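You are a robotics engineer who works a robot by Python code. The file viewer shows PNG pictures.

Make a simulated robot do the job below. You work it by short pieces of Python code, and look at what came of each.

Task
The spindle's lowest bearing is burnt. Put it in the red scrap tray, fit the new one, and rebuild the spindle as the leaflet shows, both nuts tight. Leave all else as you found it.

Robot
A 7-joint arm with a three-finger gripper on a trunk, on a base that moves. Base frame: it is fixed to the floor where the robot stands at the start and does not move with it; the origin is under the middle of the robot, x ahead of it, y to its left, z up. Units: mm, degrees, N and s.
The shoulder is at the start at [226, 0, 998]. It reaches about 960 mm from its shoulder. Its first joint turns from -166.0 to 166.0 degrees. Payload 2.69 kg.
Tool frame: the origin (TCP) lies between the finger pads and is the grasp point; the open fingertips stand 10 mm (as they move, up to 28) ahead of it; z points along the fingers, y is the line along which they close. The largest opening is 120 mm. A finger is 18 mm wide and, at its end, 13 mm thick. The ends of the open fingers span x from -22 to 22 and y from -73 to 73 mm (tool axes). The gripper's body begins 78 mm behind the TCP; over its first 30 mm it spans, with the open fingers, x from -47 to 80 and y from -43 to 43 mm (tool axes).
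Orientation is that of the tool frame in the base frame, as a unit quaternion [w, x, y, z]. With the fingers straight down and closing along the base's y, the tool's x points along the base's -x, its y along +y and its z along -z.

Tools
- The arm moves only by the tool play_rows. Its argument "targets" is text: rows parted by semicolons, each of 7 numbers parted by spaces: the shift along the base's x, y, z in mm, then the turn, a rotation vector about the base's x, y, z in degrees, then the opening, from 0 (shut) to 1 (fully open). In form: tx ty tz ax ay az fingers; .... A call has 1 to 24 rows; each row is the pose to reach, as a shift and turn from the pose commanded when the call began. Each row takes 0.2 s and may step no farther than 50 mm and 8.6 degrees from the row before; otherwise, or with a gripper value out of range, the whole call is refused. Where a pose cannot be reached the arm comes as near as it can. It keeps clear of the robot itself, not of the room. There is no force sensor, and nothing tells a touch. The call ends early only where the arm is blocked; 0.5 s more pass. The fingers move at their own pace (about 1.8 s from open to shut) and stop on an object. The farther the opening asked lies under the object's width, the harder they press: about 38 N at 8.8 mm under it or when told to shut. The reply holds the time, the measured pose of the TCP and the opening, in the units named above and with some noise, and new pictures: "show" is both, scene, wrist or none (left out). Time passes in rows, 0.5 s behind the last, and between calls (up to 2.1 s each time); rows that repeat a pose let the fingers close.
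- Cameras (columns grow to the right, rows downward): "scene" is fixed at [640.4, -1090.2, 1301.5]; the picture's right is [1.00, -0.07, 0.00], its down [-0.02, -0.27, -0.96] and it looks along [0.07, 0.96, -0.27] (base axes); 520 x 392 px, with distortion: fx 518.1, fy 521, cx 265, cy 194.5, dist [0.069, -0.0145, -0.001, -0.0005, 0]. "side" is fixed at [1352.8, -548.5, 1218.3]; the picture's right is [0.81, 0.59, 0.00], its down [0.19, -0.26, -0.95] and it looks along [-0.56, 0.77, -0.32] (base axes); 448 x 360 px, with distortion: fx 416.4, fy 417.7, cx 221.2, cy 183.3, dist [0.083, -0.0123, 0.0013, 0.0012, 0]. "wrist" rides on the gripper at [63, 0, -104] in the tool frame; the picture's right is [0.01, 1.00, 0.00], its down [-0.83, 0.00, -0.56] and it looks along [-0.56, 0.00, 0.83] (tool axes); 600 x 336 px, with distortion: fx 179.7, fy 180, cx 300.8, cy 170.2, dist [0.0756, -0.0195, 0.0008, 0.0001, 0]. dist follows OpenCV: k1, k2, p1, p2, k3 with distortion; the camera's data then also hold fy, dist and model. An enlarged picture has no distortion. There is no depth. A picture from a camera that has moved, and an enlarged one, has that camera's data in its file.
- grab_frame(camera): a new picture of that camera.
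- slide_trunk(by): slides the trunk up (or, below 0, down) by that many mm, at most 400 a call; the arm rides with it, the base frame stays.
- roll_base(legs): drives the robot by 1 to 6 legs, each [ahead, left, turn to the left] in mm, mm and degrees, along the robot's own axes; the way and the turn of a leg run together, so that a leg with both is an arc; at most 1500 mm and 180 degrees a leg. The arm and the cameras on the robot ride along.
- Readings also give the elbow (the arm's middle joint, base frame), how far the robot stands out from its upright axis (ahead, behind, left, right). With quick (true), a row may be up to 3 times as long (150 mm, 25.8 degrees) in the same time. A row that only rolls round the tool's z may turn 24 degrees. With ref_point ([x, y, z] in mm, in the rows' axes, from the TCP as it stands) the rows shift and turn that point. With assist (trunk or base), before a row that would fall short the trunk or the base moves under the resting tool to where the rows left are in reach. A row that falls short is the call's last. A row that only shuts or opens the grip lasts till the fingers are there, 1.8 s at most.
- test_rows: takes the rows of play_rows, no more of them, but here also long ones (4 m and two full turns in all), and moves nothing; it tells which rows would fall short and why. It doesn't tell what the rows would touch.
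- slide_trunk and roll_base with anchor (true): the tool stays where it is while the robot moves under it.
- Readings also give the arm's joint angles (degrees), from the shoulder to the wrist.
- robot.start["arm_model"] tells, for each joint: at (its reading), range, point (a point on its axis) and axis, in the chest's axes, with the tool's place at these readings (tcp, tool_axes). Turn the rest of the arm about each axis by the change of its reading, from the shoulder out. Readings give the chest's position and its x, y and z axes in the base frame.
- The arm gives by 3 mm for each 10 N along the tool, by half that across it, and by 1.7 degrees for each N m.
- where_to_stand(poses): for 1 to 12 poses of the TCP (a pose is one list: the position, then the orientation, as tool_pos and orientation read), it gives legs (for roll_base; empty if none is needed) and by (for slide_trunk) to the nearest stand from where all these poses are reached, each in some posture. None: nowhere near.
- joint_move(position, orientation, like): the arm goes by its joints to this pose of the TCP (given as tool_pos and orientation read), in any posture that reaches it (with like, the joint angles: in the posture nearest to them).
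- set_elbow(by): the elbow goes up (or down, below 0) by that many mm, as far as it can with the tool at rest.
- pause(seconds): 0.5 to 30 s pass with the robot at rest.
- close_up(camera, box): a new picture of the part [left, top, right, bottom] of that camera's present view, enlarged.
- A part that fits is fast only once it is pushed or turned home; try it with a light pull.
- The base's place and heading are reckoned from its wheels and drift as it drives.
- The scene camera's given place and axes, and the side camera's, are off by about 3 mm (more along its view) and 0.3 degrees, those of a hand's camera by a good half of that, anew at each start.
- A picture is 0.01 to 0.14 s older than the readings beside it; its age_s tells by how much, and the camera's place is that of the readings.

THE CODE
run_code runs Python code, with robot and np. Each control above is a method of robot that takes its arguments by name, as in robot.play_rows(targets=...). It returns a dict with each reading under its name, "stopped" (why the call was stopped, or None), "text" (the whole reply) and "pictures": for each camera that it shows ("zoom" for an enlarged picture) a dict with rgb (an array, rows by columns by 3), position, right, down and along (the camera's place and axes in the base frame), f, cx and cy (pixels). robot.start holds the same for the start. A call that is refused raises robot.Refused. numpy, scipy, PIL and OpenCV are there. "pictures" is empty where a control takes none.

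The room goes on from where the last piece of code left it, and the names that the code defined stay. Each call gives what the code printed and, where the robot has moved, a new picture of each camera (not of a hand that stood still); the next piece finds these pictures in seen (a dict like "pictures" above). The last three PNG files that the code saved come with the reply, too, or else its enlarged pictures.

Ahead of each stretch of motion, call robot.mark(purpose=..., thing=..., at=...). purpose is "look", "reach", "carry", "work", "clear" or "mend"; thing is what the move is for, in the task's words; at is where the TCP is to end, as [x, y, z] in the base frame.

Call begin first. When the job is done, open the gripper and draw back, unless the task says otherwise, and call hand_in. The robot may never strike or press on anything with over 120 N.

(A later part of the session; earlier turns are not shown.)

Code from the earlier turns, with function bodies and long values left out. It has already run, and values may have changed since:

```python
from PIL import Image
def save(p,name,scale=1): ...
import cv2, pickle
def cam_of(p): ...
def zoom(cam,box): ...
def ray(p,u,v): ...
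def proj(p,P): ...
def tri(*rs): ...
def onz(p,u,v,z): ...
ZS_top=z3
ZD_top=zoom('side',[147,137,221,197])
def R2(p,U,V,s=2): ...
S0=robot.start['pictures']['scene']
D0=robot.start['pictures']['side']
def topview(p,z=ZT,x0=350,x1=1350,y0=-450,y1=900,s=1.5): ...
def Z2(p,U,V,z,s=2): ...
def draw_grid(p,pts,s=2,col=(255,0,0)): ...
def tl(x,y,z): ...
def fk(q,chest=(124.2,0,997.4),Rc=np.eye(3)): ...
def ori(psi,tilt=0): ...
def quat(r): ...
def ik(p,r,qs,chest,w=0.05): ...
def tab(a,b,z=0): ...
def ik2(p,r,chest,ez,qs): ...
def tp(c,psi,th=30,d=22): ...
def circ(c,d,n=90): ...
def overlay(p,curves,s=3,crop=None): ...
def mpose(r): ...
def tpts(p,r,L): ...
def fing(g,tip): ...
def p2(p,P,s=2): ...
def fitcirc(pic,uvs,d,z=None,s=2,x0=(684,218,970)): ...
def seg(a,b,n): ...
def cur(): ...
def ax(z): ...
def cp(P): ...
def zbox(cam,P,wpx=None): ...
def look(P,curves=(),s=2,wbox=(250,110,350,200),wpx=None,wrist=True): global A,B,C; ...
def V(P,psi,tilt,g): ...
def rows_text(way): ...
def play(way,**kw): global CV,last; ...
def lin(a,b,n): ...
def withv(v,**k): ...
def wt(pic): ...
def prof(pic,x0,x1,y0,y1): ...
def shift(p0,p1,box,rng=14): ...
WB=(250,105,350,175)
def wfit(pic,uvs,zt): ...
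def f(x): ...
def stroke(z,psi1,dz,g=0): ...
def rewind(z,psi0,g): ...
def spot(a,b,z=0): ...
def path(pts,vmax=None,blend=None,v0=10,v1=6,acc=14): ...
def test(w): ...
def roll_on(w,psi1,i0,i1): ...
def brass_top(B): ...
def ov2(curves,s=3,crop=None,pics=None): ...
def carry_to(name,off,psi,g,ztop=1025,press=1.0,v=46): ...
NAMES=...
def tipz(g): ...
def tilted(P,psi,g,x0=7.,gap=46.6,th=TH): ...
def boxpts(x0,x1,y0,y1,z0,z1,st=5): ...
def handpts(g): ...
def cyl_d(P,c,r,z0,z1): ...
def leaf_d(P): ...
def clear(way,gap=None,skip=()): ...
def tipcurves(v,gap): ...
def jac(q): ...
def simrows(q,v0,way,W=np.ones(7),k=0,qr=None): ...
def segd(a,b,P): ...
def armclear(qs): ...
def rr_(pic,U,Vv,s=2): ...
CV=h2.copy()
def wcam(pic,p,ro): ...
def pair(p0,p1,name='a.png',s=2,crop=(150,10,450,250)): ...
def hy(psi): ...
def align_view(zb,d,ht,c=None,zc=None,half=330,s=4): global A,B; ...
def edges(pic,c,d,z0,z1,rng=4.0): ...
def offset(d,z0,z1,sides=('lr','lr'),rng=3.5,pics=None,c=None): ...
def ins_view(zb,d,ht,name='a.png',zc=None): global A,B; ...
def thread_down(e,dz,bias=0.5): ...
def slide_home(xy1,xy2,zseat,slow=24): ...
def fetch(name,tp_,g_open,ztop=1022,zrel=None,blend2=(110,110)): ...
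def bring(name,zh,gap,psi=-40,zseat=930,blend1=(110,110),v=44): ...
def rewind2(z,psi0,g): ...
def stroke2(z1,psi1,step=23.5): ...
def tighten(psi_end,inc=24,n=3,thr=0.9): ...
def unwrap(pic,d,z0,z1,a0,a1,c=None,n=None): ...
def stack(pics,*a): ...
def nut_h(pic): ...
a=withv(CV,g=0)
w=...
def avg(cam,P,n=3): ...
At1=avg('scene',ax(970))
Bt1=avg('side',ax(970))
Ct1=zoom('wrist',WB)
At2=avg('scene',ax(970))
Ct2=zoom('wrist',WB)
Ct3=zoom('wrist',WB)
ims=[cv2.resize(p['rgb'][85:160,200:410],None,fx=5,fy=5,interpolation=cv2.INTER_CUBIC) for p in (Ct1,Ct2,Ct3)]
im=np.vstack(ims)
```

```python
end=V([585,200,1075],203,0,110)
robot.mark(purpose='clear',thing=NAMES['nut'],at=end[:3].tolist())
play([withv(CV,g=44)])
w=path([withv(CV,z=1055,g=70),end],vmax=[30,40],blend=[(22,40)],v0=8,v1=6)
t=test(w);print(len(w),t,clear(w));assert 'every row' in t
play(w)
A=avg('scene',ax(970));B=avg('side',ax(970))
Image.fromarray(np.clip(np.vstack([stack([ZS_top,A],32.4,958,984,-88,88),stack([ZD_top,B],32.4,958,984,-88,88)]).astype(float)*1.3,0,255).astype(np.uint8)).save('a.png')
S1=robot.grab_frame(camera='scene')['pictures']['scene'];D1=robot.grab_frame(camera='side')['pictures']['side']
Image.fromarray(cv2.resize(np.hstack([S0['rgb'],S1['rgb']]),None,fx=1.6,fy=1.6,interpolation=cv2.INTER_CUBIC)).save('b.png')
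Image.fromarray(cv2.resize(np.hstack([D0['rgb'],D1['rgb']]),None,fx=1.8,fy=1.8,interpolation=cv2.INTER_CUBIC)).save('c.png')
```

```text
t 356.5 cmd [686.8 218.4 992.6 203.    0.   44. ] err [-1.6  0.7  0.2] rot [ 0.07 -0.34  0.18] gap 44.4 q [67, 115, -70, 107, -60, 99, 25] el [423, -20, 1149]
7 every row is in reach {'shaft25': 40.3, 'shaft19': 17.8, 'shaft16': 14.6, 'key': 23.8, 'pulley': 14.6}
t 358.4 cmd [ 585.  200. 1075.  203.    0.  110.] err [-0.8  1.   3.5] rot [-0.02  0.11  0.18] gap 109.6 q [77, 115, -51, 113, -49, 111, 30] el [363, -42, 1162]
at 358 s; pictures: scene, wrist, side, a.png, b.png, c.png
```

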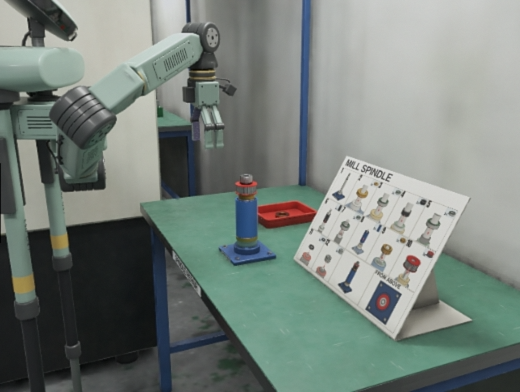

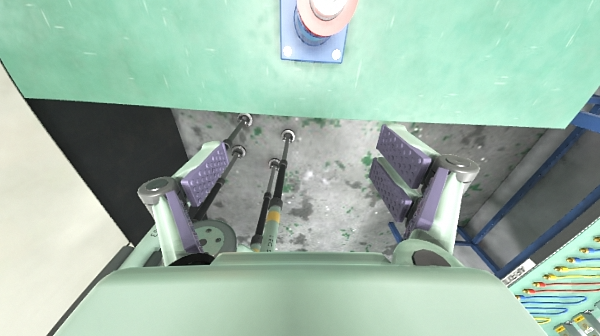

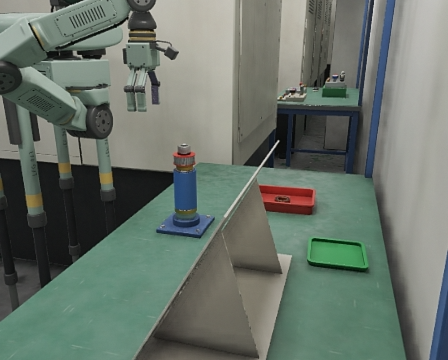

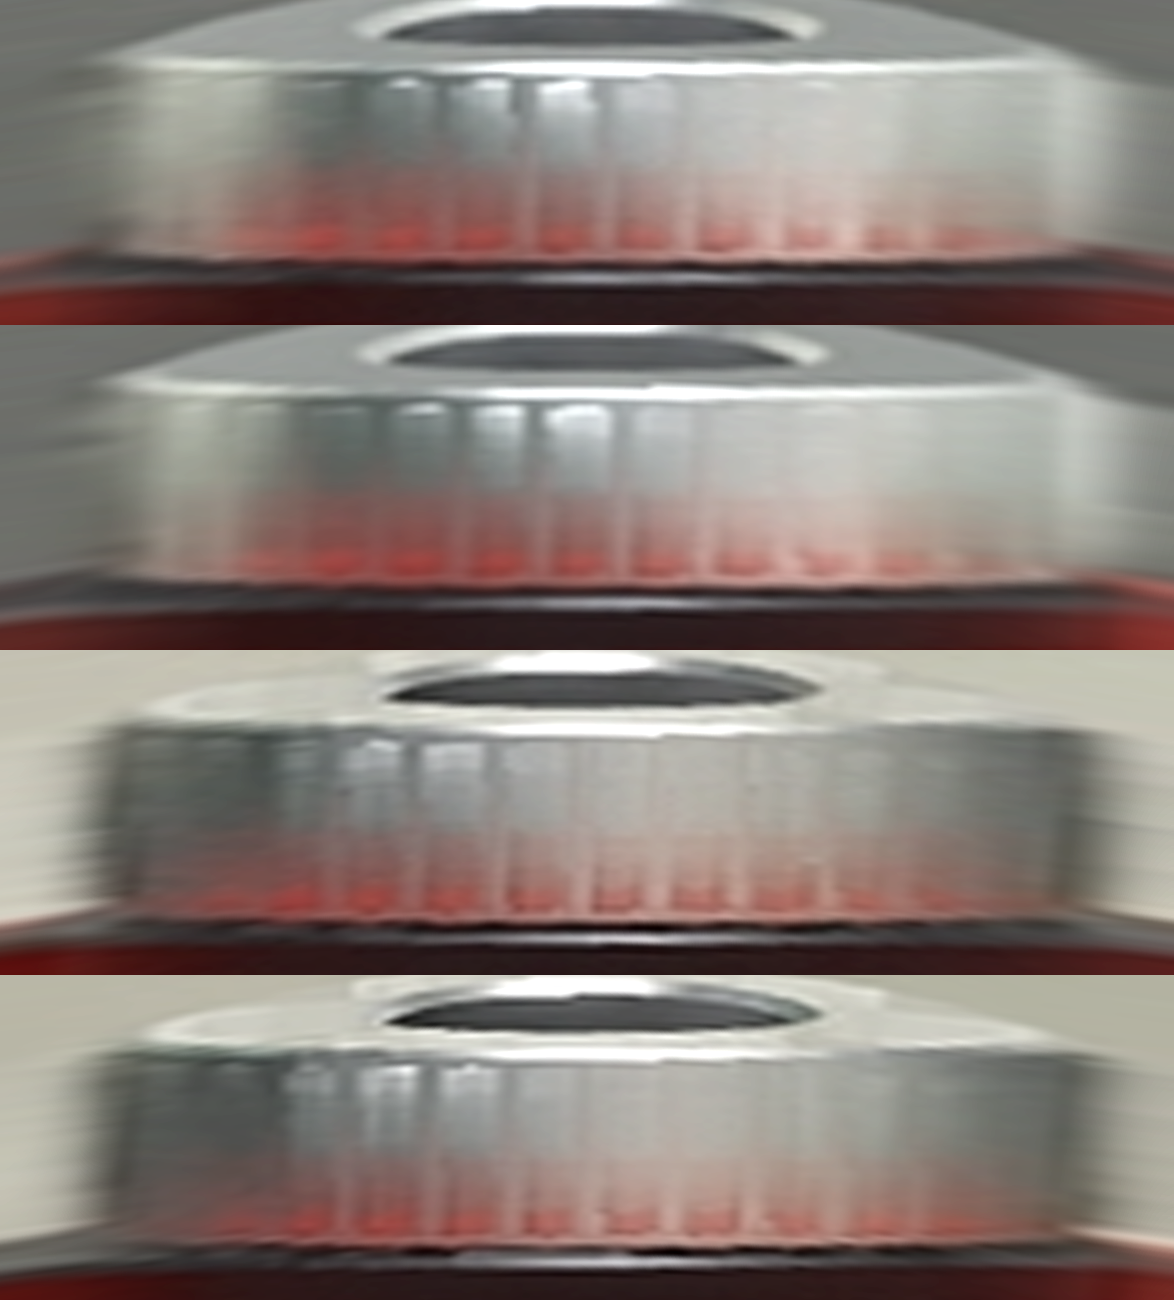

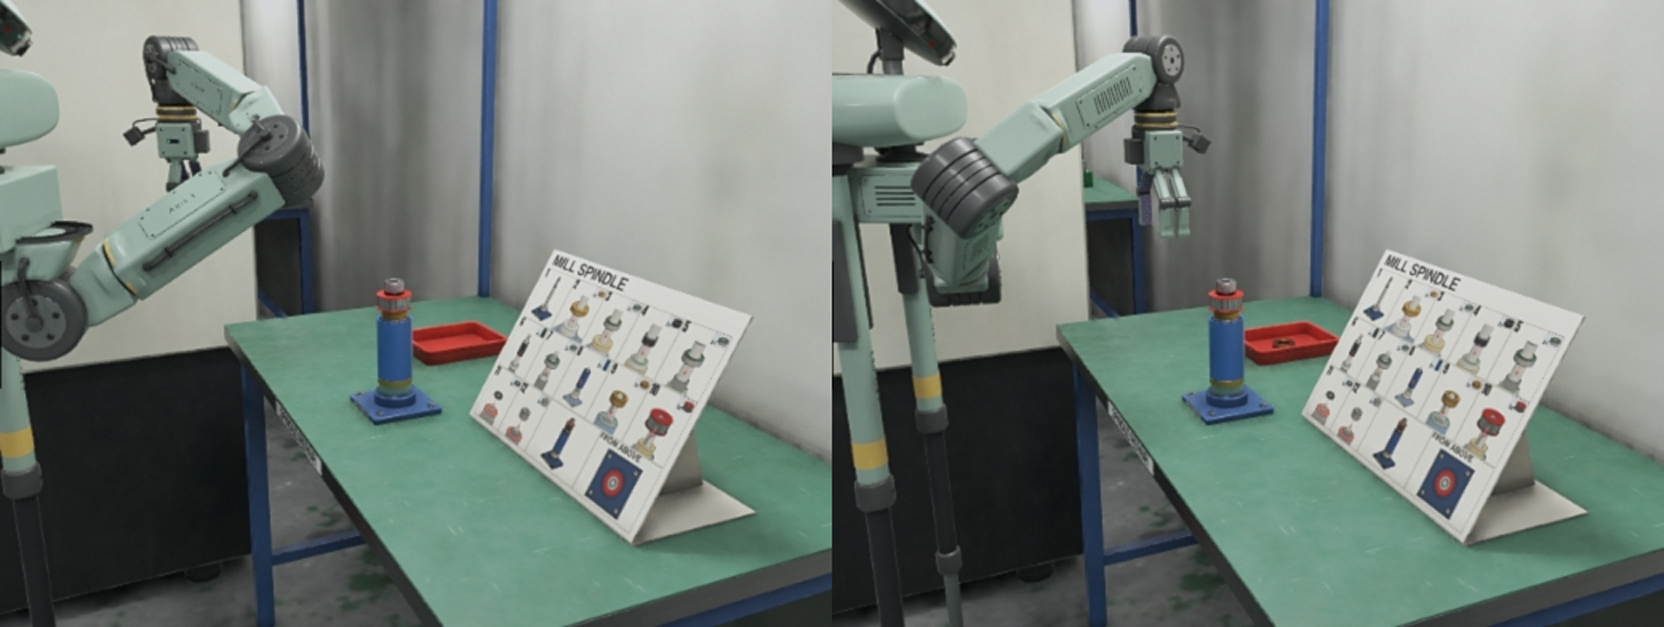

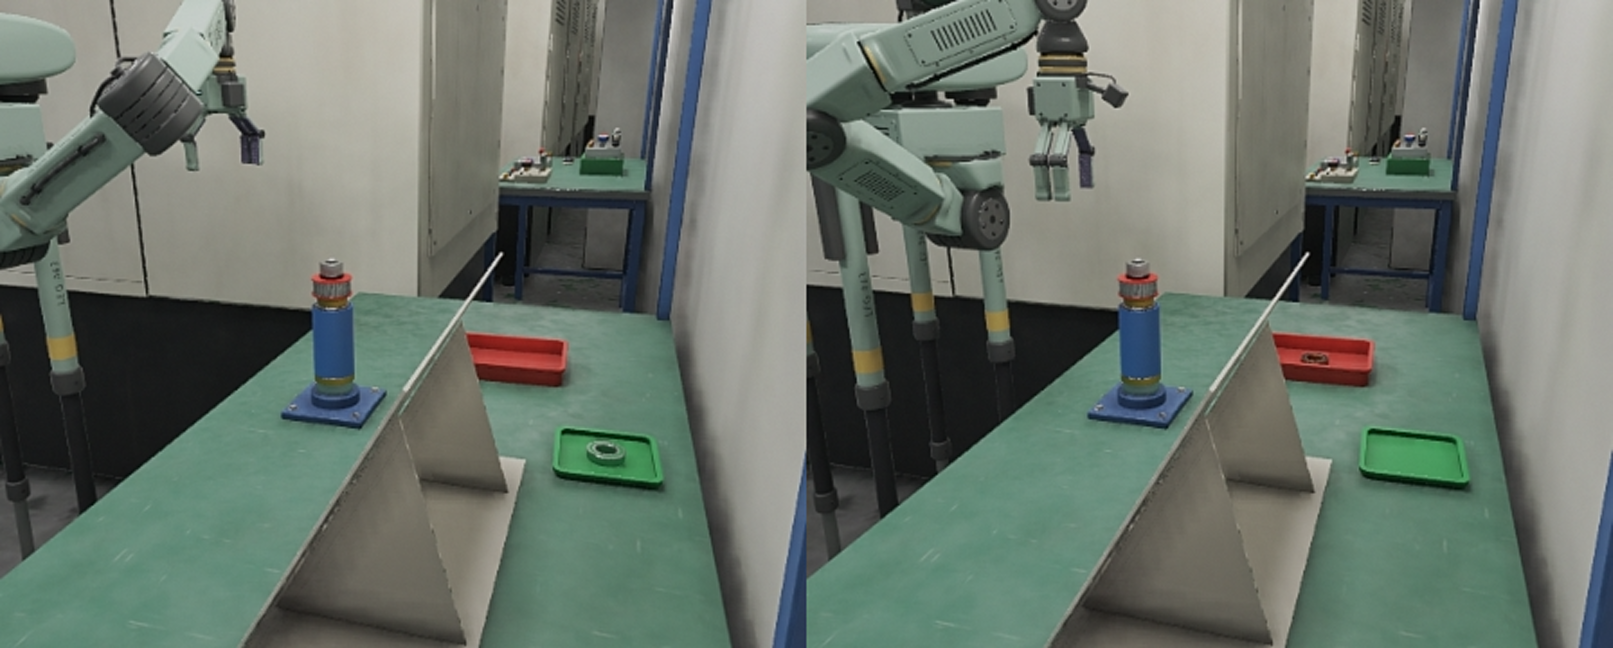

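Request:
hand_in()

```text
Handed in.
```

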